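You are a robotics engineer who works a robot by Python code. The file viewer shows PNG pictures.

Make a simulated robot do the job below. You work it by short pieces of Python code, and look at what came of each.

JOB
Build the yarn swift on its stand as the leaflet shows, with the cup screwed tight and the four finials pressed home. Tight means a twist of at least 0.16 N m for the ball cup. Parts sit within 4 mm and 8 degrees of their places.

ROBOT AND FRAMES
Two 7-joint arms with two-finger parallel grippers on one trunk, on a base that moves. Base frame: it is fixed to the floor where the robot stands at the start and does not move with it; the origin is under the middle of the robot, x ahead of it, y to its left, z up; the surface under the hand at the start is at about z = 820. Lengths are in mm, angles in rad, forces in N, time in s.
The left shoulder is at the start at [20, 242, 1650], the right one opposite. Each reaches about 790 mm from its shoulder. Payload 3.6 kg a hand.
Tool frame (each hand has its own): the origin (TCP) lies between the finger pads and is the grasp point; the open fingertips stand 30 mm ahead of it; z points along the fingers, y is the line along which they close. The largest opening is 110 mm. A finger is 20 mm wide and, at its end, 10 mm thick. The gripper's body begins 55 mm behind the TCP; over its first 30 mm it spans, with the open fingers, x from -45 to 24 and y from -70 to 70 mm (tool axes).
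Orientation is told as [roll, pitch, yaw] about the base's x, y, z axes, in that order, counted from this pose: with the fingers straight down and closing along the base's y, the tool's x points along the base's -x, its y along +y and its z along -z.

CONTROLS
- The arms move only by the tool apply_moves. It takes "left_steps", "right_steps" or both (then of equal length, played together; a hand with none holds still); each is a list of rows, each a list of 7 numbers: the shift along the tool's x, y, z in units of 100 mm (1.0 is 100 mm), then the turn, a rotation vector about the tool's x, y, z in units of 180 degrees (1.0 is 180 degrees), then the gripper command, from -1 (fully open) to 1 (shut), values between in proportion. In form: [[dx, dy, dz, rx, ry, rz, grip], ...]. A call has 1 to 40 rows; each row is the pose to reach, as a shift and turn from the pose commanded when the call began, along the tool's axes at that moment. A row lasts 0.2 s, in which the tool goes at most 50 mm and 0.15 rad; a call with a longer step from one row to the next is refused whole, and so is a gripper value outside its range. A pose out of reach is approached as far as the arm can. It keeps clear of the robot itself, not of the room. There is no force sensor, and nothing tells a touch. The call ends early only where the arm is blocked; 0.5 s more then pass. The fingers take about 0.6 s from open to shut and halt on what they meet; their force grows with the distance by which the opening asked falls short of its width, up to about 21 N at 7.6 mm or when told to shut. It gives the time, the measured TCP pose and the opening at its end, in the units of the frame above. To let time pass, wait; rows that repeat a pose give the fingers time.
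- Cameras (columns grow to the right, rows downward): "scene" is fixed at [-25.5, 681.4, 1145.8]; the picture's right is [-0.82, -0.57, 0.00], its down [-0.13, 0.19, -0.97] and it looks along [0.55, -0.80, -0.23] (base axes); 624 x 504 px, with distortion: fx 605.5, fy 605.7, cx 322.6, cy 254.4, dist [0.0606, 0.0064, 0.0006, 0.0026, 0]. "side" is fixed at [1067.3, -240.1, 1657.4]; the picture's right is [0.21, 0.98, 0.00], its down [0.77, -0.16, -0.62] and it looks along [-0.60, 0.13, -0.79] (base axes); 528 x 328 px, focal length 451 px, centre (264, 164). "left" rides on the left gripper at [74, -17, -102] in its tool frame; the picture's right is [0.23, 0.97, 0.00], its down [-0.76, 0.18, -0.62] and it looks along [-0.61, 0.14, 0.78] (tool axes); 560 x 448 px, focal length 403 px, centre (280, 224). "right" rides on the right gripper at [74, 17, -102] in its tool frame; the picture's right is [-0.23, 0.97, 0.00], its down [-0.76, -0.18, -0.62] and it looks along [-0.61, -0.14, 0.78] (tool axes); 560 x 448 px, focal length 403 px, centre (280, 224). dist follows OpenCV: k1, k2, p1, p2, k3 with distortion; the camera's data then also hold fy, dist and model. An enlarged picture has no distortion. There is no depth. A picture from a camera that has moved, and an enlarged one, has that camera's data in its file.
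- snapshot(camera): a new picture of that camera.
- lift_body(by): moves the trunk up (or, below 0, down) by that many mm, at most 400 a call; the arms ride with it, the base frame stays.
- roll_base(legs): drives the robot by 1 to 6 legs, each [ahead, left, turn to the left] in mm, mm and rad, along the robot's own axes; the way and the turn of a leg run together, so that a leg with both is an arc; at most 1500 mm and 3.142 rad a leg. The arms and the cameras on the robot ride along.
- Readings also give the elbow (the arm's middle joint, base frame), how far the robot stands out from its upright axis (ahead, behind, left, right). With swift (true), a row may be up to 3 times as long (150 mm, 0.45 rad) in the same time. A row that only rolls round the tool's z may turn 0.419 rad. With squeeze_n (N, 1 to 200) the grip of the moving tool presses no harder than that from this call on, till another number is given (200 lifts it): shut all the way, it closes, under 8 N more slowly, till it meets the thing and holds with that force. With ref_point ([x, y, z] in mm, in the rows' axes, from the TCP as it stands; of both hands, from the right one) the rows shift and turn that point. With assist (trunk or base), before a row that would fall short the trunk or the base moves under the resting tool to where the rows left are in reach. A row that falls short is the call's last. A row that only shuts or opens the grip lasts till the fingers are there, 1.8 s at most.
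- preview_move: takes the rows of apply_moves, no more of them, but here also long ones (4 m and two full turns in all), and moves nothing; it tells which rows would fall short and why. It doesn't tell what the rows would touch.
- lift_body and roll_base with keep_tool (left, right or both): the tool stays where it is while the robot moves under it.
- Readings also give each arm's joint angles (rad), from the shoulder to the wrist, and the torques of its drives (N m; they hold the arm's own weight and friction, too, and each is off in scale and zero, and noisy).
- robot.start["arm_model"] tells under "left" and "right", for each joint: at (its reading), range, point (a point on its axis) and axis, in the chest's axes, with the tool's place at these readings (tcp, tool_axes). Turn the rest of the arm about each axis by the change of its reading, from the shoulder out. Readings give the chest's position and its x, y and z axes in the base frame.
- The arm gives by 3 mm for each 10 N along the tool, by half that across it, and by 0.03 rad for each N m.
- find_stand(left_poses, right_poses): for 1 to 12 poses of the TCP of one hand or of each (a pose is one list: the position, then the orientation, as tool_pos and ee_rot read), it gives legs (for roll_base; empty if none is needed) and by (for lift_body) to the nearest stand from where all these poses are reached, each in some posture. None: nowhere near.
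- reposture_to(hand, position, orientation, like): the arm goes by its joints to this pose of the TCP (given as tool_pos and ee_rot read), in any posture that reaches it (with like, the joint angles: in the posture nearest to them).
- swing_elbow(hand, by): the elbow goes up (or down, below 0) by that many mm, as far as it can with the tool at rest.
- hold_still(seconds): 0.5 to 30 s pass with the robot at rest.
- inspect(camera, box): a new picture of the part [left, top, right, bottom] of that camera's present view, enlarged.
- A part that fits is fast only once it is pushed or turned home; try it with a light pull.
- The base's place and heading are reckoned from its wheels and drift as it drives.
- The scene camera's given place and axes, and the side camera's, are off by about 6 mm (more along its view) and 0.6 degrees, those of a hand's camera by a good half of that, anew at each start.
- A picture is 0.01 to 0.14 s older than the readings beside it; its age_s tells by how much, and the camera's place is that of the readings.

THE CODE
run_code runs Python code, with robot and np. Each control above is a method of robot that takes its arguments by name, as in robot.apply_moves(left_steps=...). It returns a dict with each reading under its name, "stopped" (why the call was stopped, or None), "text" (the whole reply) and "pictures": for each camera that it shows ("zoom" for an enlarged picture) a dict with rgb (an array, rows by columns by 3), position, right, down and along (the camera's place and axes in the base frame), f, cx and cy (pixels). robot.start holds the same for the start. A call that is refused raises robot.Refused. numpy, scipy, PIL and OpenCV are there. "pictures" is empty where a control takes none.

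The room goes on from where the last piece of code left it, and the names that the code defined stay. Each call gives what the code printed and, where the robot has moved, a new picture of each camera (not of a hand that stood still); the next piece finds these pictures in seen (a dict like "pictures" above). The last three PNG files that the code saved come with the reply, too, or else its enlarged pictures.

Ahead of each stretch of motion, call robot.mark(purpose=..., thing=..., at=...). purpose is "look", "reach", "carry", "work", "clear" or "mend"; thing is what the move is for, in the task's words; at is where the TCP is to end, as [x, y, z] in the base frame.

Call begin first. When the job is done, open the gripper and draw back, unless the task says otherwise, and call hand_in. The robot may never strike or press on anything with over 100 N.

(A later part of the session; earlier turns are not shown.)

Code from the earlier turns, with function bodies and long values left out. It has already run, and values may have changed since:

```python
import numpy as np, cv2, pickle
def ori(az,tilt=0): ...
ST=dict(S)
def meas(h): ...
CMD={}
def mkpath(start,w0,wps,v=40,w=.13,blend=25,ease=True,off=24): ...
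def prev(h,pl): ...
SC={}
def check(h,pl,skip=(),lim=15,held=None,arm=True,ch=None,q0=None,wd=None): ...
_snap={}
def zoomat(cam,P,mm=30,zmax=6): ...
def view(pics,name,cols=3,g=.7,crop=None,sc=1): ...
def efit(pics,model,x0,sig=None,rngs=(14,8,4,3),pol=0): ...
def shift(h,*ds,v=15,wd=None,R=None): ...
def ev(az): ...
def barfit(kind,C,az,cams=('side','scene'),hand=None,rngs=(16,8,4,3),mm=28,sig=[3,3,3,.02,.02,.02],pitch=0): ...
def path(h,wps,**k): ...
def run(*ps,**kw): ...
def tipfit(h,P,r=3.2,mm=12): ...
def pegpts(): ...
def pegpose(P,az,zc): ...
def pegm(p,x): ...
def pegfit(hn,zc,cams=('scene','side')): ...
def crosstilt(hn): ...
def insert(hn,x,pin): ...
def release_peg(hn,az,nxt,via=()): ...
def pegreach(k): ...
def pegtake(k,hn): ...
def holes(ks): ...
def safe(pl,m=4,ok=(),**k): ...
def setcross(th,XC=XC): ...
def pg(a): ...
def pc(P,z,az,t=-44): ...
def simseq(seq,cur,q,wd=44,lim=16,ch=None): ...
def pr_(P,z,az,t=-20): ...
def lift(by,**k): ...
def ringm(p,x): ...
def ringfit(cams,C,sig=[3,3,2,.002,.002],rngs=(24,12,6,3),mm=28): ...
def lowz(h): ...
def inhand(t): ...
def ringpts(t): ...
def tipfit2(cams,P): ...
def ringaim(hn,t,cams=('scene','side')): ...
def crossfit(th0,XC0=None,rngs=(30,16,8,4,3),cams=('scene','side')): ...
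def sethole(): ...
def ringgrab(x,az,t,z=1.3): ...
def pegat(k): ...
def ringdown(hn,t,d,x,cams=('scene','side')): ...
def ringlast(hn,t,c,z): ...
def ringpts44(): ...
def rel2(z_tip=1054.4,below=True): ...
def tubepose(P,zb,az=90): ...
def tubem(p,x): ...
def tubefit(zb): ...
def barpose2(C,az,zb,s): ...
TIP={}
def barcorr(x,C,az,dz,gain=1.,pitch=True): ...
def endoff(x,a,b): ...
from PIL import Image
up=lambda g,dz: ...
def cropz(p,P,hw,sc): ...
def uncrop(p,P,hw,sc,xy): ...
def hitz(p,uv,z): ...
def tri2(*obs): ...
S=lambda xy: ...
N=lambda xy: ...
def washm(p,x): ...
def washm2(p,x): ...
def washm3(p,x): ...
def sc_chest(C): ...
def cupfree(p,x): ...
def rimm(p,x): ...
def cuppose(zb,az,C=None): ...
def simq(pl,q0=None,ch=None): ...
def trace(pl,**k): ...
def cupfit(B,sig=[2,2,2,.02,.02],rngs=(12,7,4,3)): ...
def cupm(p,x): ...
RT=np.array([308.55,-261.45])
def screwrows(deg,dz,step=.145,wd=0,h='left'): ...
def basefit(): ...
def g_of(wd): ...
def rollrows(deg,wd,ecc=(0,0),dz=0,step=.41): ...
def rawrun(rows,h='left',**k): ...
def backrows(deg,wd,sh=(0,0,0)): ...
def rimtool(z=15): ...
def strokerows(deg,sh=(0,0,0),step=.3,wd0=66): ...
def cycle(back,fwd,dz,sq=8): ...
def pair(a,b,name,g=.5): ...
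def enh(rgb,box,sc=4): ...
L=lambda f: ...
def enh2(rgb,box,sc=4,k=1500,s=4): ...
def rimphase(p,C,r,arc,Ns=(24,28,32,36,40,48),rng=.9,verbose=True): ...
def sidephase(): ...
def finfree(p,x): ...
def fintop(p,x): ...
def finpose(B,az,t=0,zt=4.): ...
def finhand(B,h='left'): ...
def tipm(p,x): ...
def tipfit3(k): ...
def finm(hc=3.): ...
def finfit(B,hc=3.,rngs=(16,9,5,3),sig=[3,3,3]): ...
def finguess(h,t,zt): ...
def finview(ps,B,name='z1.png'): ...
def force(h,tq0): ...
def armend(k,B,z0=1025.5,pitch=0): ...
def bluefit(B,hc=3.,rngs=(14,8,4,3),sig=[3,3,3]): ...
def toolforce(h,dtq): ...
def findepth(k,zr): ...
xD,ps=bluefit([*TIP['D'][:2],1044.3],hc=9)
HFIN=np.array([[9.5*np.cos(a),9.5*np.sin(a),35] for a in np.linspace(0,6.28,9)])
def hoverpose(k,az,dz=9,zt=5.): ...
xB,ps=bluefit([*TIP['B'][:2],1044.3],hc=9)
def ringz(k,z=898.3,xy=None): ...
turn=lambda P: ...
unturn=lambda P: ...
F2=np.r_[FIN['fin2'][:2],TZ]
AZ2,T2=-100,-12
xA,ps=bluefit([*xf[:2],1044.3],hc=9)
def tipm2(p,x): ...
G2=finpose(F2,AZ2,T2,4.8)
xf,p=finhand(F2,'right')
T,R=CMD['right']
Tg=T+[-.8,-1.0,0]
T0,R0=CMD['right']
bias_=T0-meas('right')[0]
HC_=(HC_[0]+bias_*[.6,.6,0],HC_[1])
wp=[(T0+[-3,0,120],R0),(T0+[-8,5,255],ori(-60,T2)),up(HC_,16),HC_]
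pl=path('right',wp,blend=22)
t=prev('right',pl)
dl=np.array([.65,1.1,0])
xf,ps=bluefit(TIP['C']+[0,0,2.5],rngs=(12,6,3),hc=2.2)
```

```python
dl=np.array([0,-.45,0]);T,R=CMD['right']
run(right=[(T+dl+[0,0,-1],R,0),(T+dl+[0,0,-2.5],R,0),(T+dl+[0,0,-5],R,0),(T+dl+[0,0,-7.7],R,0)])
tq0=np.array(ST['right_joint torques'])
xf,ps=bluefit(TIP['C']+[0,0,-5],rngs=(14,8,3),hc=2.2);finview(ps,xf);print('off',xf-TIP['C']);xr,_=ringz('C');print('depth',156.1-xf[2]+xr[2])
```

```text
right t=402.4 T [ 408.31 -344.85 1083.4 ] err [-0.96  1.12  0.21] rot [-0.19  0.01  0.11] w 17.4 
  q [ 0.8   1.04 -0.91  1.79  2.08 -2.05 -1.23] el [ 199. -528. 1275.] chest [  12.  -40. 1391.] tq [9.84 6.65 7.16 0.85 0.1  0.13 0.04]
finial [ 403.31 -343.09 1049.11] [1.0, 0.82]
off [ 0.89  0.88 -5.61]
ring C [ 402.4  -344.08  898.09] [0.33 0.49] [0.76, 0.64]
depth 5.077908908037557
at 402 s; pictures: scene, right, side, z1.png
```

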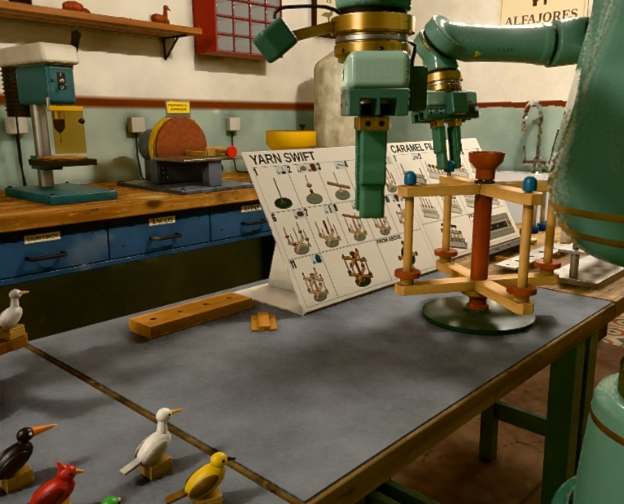

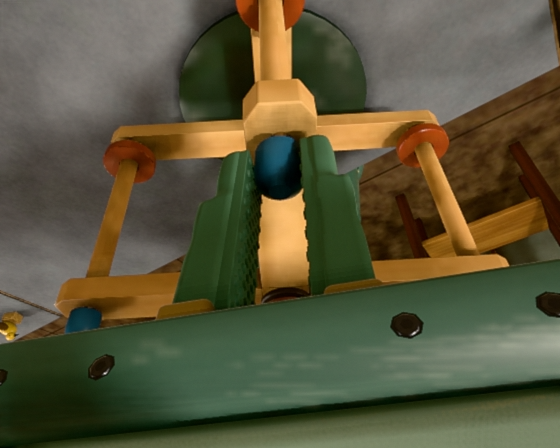

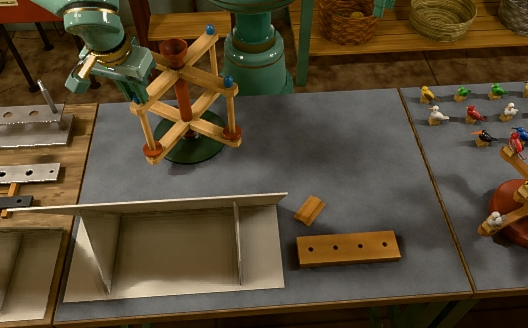

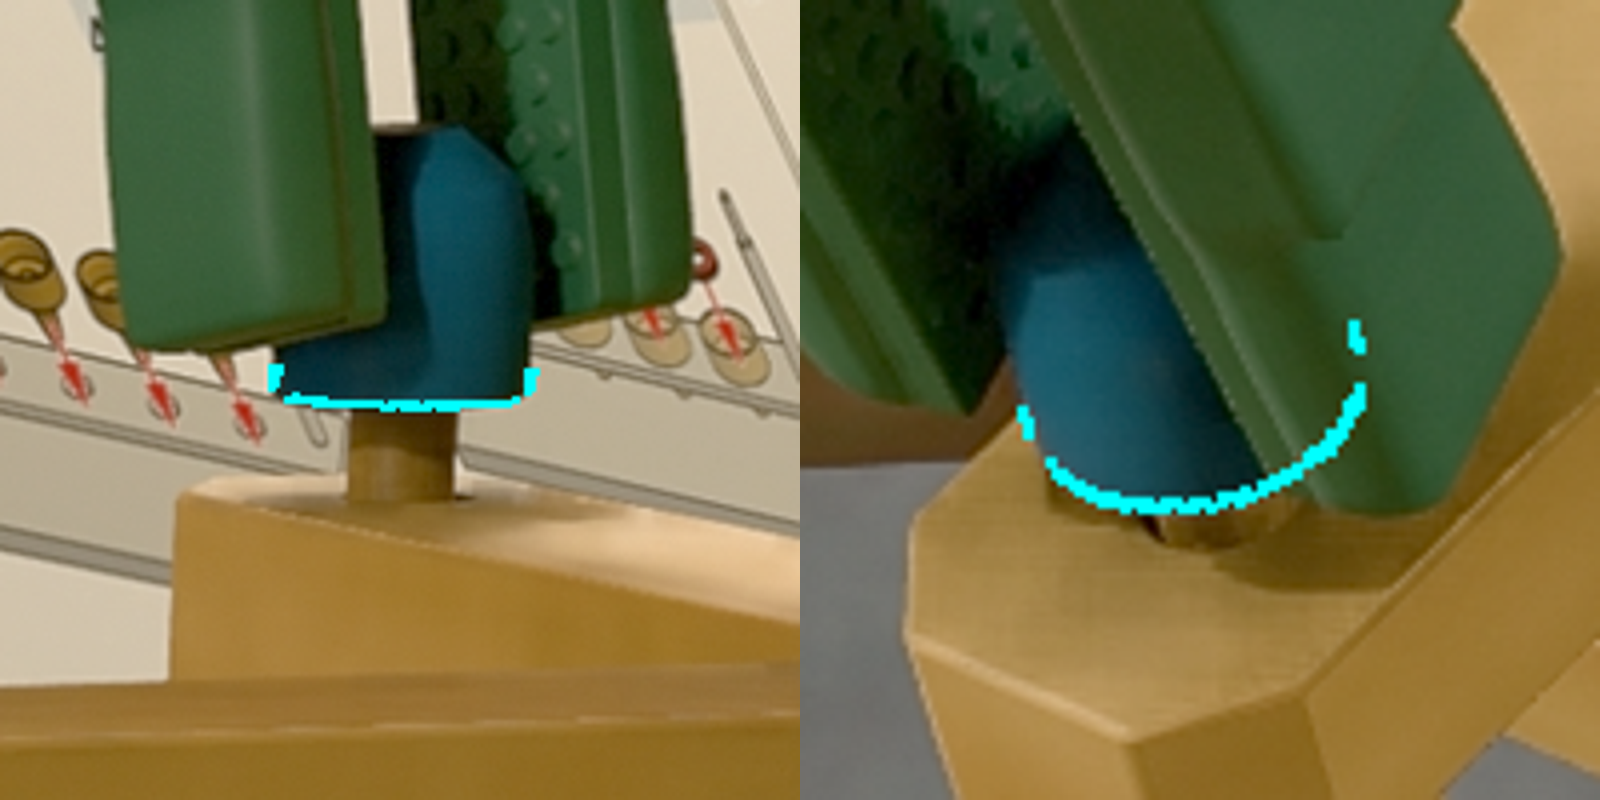

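```python
robot.mark(purpose='work',thing='fourth finial',at=list(map(float,CMD['right'][0]+[0,0,-12])))
run(shift('right',[-.5,-.4,-16.2],v=3.5))
print('force',toolforce('right',force('right',tq0)))
xf,ps=bluefit([*xf[:2],1038],rngs=(14,8,3),hc=1.8);finview(ps,xf);xr,pp=ringz('C',892);print('depth',156.1-xf[2]+xr[2])
```

```text
right t=404.0 T [ 407.01 -346.46 1070.3 ] err [-1.75 -0.08  3.31] rot [-0.07 -0.12  0.19] w 17.4 
  q [ 0.77  1.03 -0.91  1.78  2.04 -2.02 -1.26] el [ 202. -527. 1270.] chest [  11.  -40. 1391.] tq [ 6.37  5.37  4.25  0.01 -0.43  0.02  0.09]
force [-0.74 -1.02 10.82]
finial [ 402.61 -343.45 1037.46] [1.0, 0.79]
ring C [ 401.84 -344.17  891.54] [0.36 0.52] [0.79, 0.69]
depth 10.171534898645518
at 404 s; pictures: scene, right, side, z1.png
```

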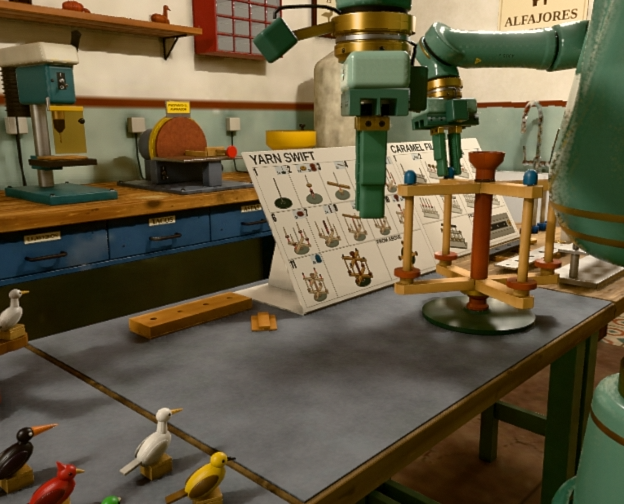

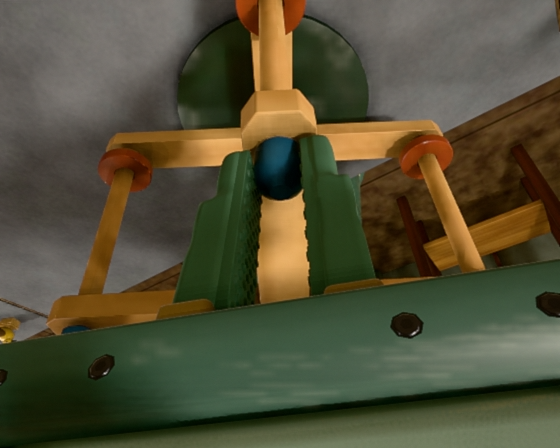

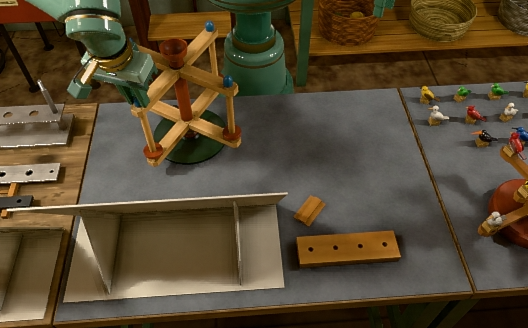

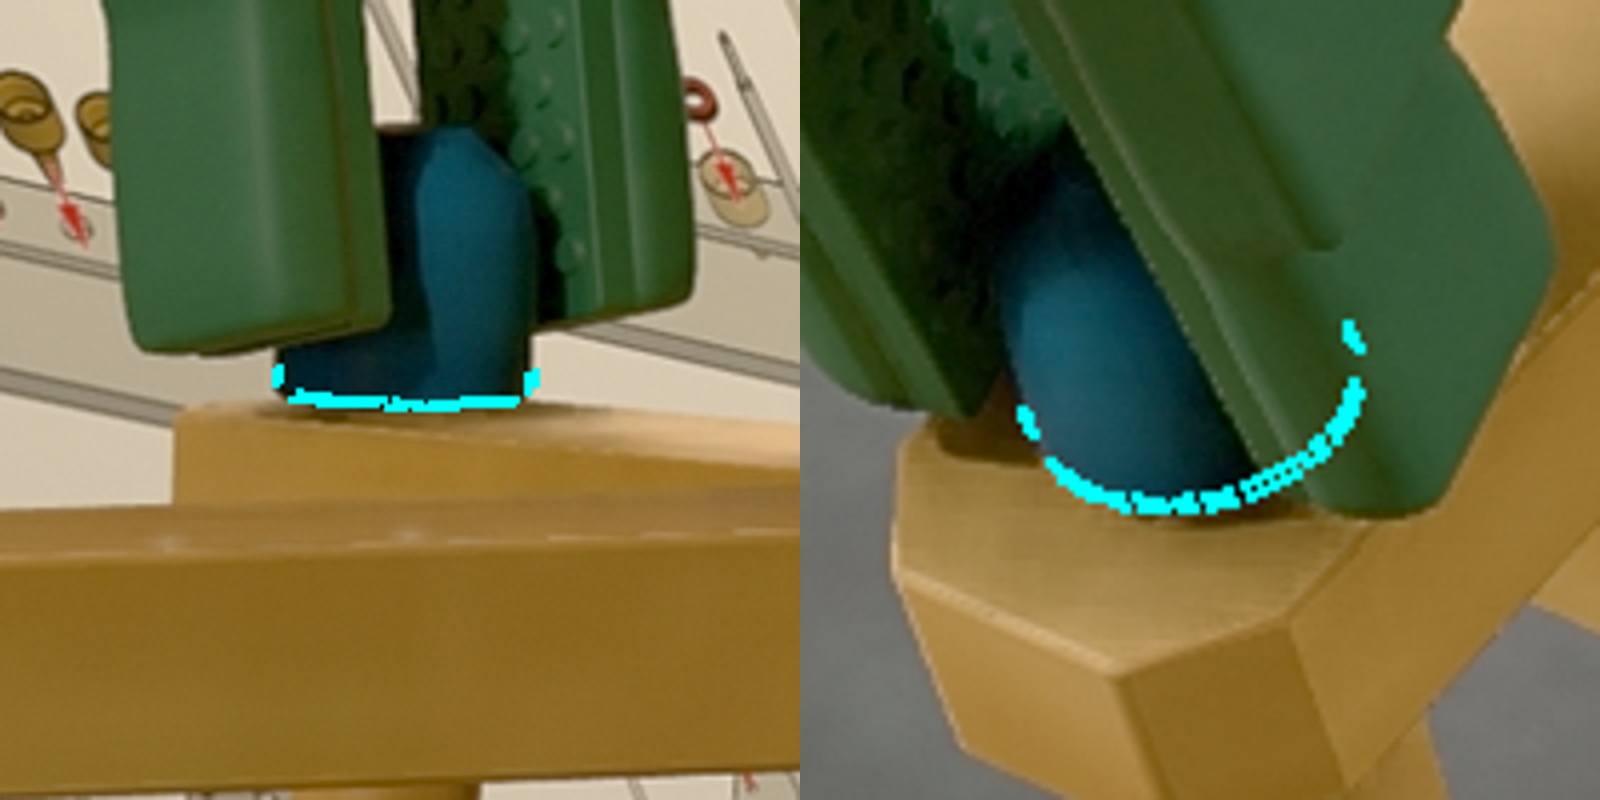

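```python
run(shift('right',[0,0,14.8],v=5))
xf,ps=bluefit([*xf[:2],1047.8],rngs=(14,8,3),hc=1.8);finview(ps,xf);xr,_=ringz('C',901.5);print('depth',156.1-xf[2]+xr[2])
```

```text
right t=405.1 T [ 407.92 -347.05 1082.7 ] err [-0.85 -0.68  0.91] rot [-0.11  0.03  0.1 ] w 17.4 
  q [ 0.79  1.04 -0.91  1.79  2.07 -2.04 -1.24] el [ 203. -531. 1275.] chest [  12.  -40. 1391.] tq [10.96  6.77  7.18  0.48  0.22  0.    0.05]
finial [ 402.7  -343.84 1047.7 ] [1.0, 0.87]
ring C [ 401.38 -344.26  901.59] [0.51 0.24] [0.84, 0.68]
depth 9.9958660559995
at 405 s; pictures: scene, right, side, z1.png
```

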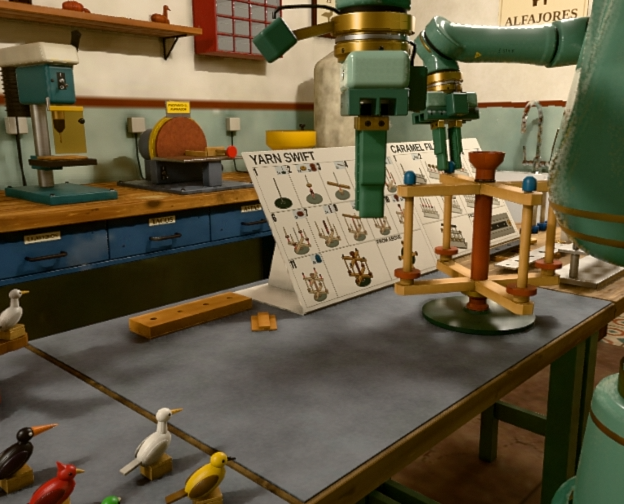

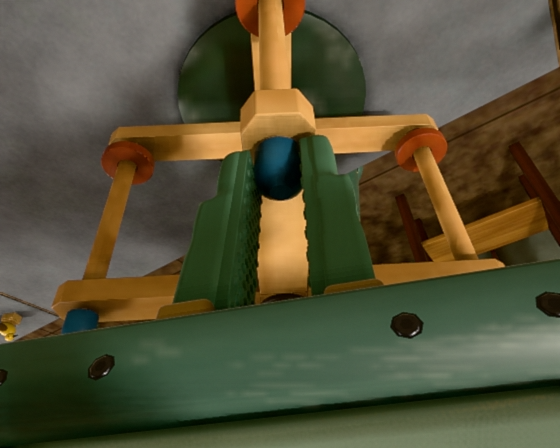

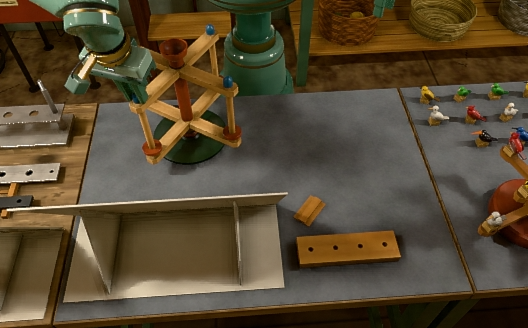

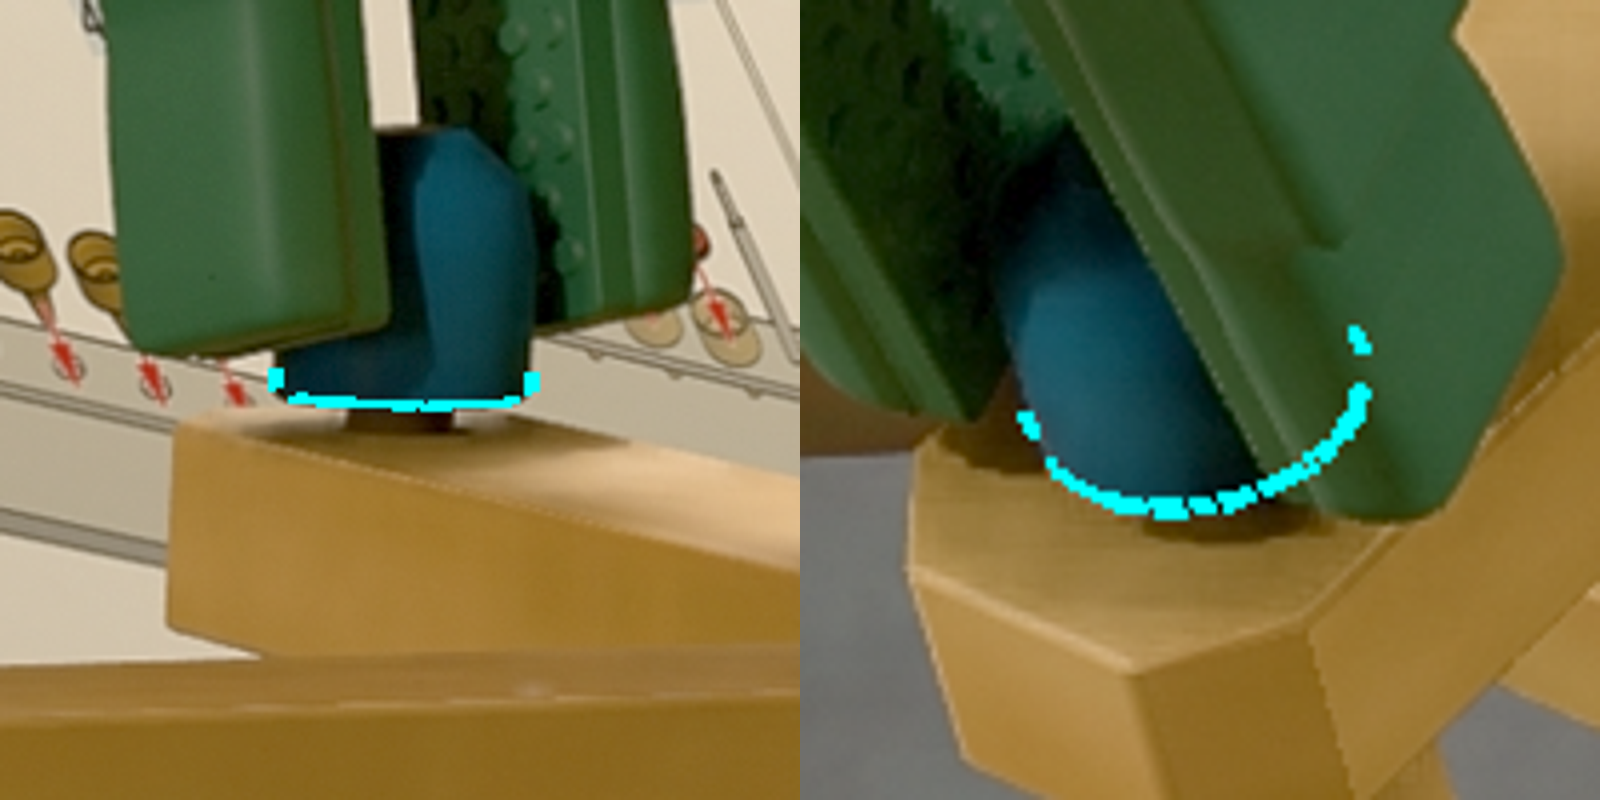

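```python
T0,R0=CMD['right'];T1=T0+[0,0,-3.5]
SC['fC']=('cyl',TIP['C'],9.5,1044,1064.6)
wr=[(T1+[0,0,55],R0,34),(np.array([400,-490,1190.]),ori(-55,T2),110)]
check('right',mkpath((T1,R0),34,wr,blend=22),skip=('table',),lim=35)
robot.mark(purpose='clear',thing='fourth finial',at=[400.,-490.,1190.])
run(right=[(T0+[0,0,-2],R0,0),(T1,R0,0),(T1,R0,34)])
plR=path('right',wr,blend=22);n=len(plR);TL,RL=CMD['left']
t=prev('right',plR);print(t);assert 'every row' in t
run(right=list(plR),left=[(TL,RL,110)]*n)
_snap.clear()
a=robot.inspect(camera='scene',box=[380,140,590,345])['pictures']['zoom']['rgb'];b=robot.inspect(camera='side',box=[100,10,270,175])['pictures']['zoom']['rgb']
Image.fromarray(a).resize((a.shape[1]*2,a.shape[0]*2),Image.BICUBIC).save('z1.png');Image.fromarray(b).resize((b.shape[1]*2,b.shape[0]*2),Image.BICUBIC).save('z2.png')
```

```text
right 7 rows; fing-fC 6@0; fing-pg3 9@0; fing-D2 13@0; upper-chest 34@0
  qmin [ 0.83  1.05 -0.93  1.67  2.12 -2.14 -1.21] qmax [ 0.92  1.4  -0.84  1.84  2.39 -2.07 -1.13]
right t=406.1 T [ 409.01 -345.15 1078.  ] err [ 0.24  1.23 -0.29] rot [-0.11  0.03  0.1 ] w 34.4 
  q [ 0.79  1.04 -0.92  1.79  2.06 -2.03 -1.24] el [ 201. -526. 1274.] chest [  12.  -40. 1391.] tq [10.36  6.11  6.92  0.45  0.14  0.06  0.07]
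every row is in reach
left t=407.9 T [ 243.18  213.44 1089.6 ] err [ 0.4 -0.1 -1.2] rot [-0.05  0.17 -0.17] w 109.7 
  q [ 0.99  1.12 -1.4   2.48  1.71 -1.87 -0.65] el [ 131.  480. 1304.] chest [  12.  -40. 1391.] tq [ 7.36  3.18  5.99  2.65  0.01 -0.07 -0.13]
right t=407.9 T [ 398.84 -489.79 1190.2 ] err [-1.16  0.21  0.2 ] rot [0.36 0.05 0.12] w 110.0 
  q [ 0.93  1.41 -0.85  1.67  2.4  -2.1  -1.15] el [ 134. -580. 1360.] chest [  12.  -40. 1391.] tq [ 8.67  8.03  7.32 -0.43  0.13  0.02  0.09]
at 408 s; pictures: scene, right, left, side, z1.png, z2.png
```

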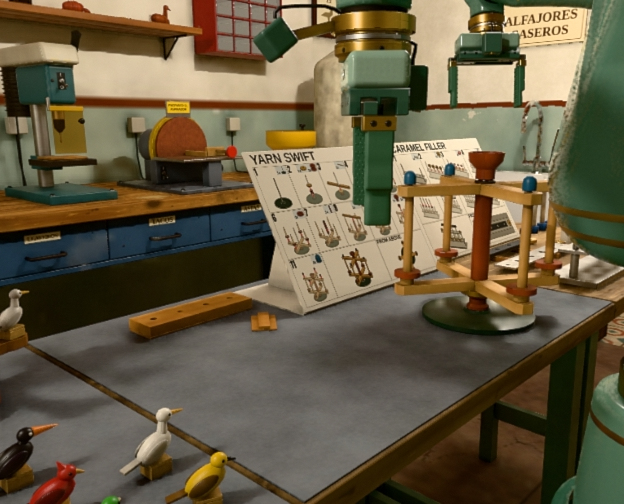

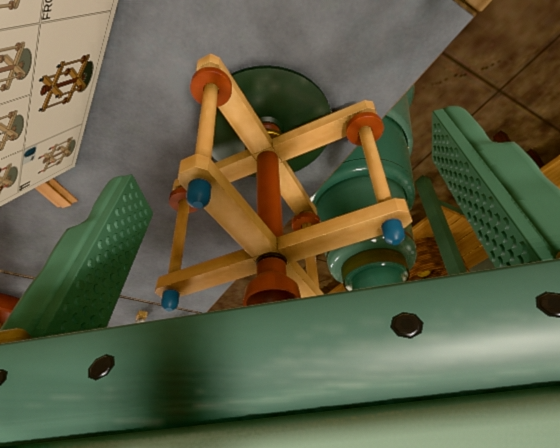

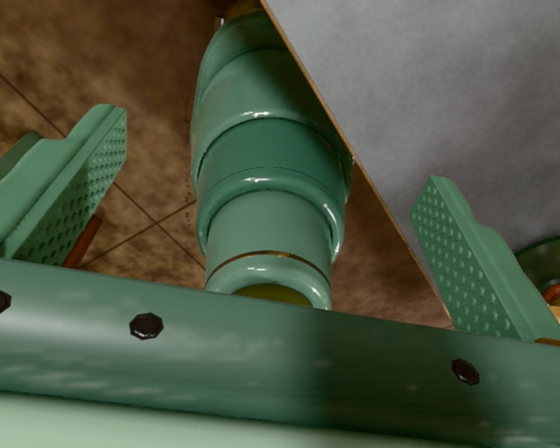

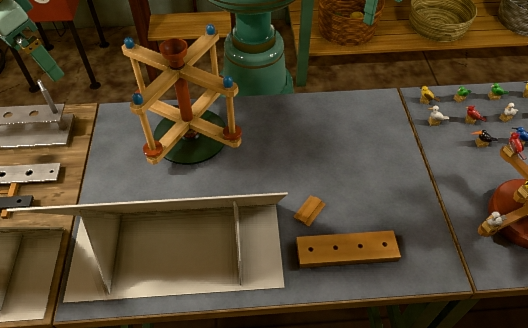

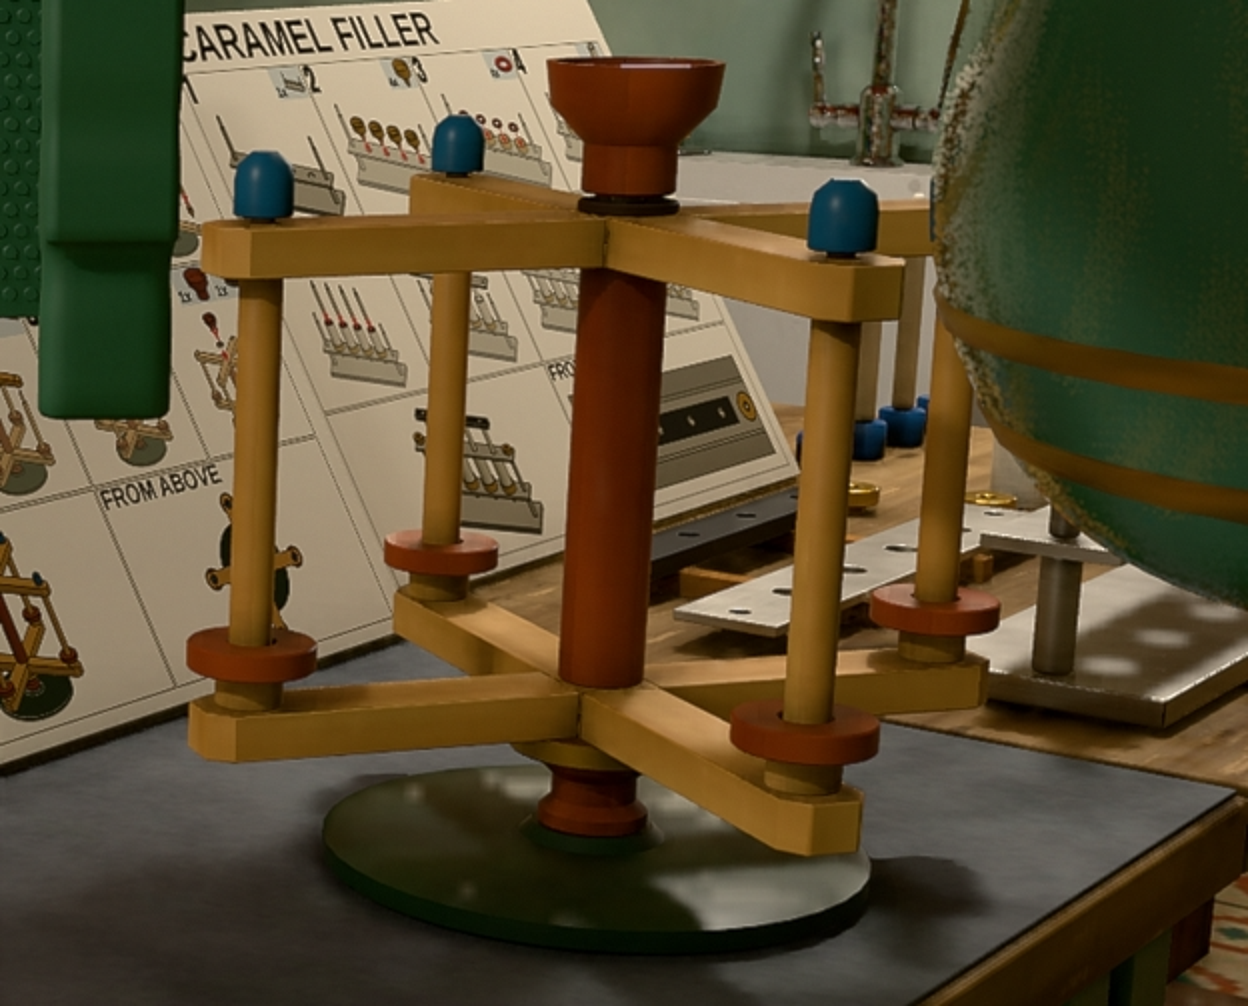

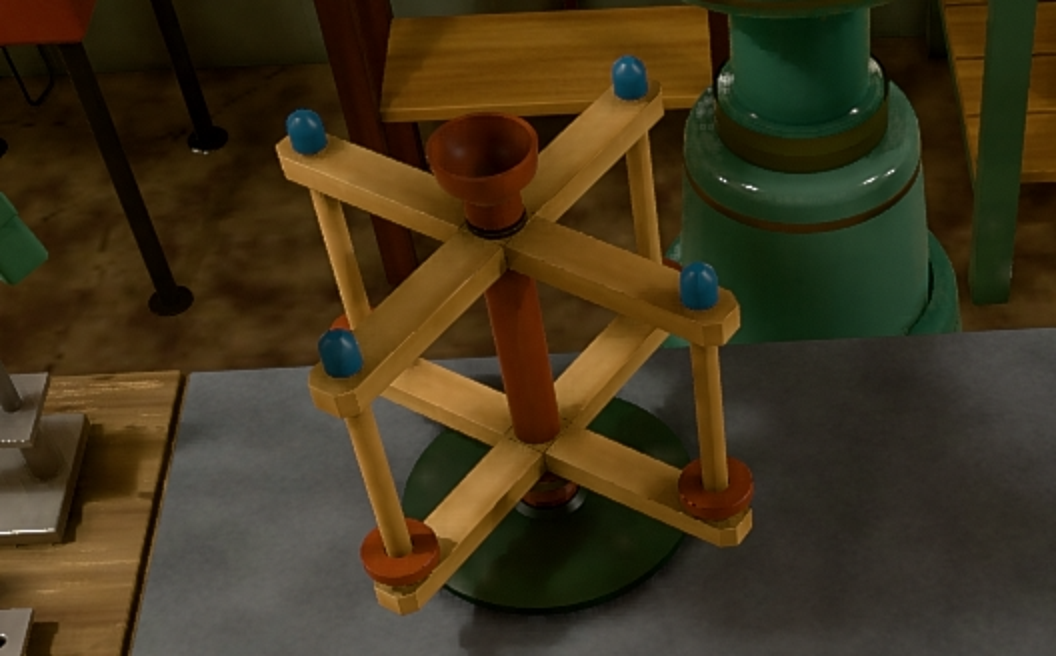

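```python
for k,xy in(('A',xA[:2]),('C',xf[:2]),('D',xD[:2])):
    x,_=bluefit([*xy,1044.3],hc=9);print(k,'radius',np.linalg.norm(x[:2]-RT))
pB=[zoomat('side',[*xB[:2],1054],12)];x,q=efit(pB,fintop,[*xB[:2],1044.3],[1.5,1.5,.5],(12,6,3));print('B (side only)',x,q)
for k in 'ABCD': ringz(k,898.2)
xc,ps=cupfit([*RT,1048.3],sig=[2,2,3,.02,.02],rngs=(5,3,3))
sidephase()
Wg=np.array([308.4,-261.4,1042.2]);pw=[zoomat('scene',Wg,20),zoomat('side',Wg,20)]
aC=np.degrees(np.arctan2(*(xA[:2]-xf[:2])[::-1]))
barfit('D',[308.3,-261.3,1026.5],aC,sig=[1,1,1,.02,.01,.002]);barfit('U',[308.3,-261.3,1026.5],aC-90,sig=[1,1,1,.02,.01,.002])
view([zoomat('scene',[*RT,1055],25),zoomat('scene',[*RT,860],40)],'z1.png',2)
r=robot.inspect(camera='scene',box=[330,245,376,292])['pictures']['zoom'];Image.fromarray(r['rgb']).resize((r['rgb'].shape[1]*2,r['rgb'].shape[0]*2),Image.BICUBIC).point(lambda v:255*(v/255)**.7).save('z2.png')
```

```text
finial [ 215.68 -177.1  1044.5 ] [1.0, 1.0]
A radius 125.45632558814125
finial [ 401.66 -343.71 1043.97] [1.0, 1.0]
C radius 124.24454344247256
finial [ 391.83 -167.44 1044.25] [1.0, 1.0]
D radius 125.58933109406314
B (side only) [ 226.31 -353.86 1044.52] [0.9]
ring A [ 215.69 -178.42  898.03] [-0.07  0.11] [0.69]
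ring B [ 224.93 -353.85  898.16] [-0.02  0.1 ] [0.79, 0.41]
ring C [ 401.31 -343.79  897.83] [0.24 0.19] [0.81, 0.61]
ring D [ 391.14 -167.5   898.12] [0.24 0.09] [0.72, 0.73]
cup [ 308.42 -261.29 1048.36] [0.24 0.05] [0.71, 0.97]
[[0.03 4.45 0.02 5.63]
 [0.02 5.18 0.03 5.52]]
bar [ 309.76 -261.29 1026.71] [138.25  -0.     0.08] [0.23, 0.4, 0.31, 0.39, 0.64, 0.48]
bar [ 309.14 -259.82 1026.57] [48.4   0.07 -0.07] [0.33, 0.5, 0.29, 0.3, 0.47, 0.4]
at 408 s; pictures: z1.png, z2.png
```

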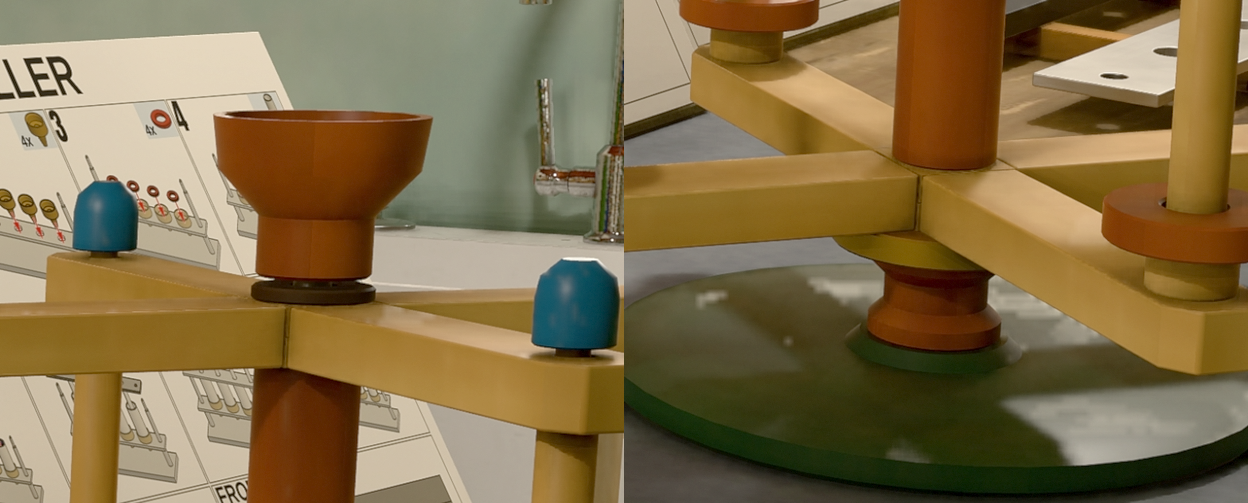

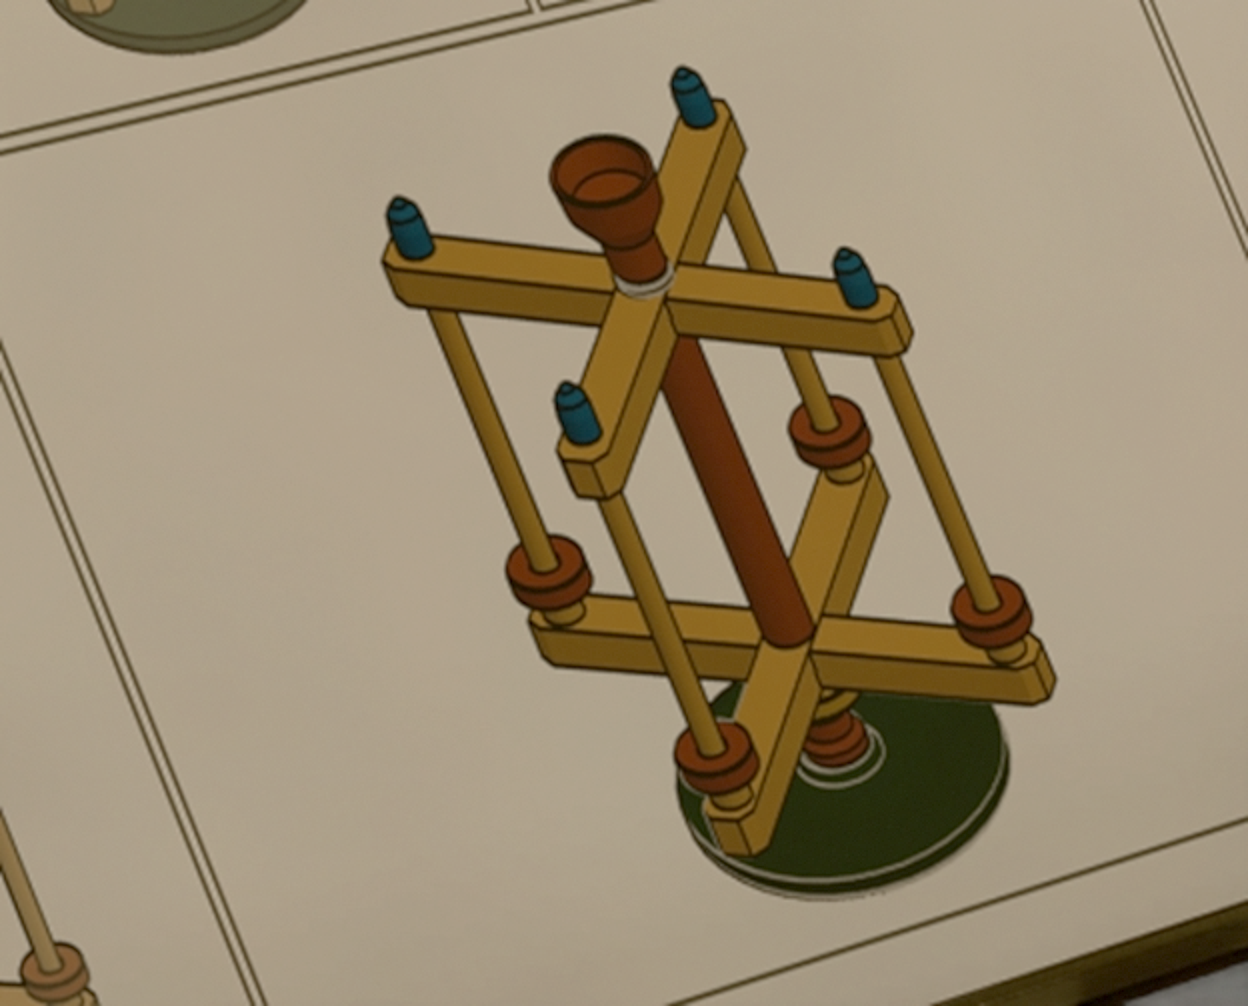

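Request:
hand_in()

```text
Handed in.
```

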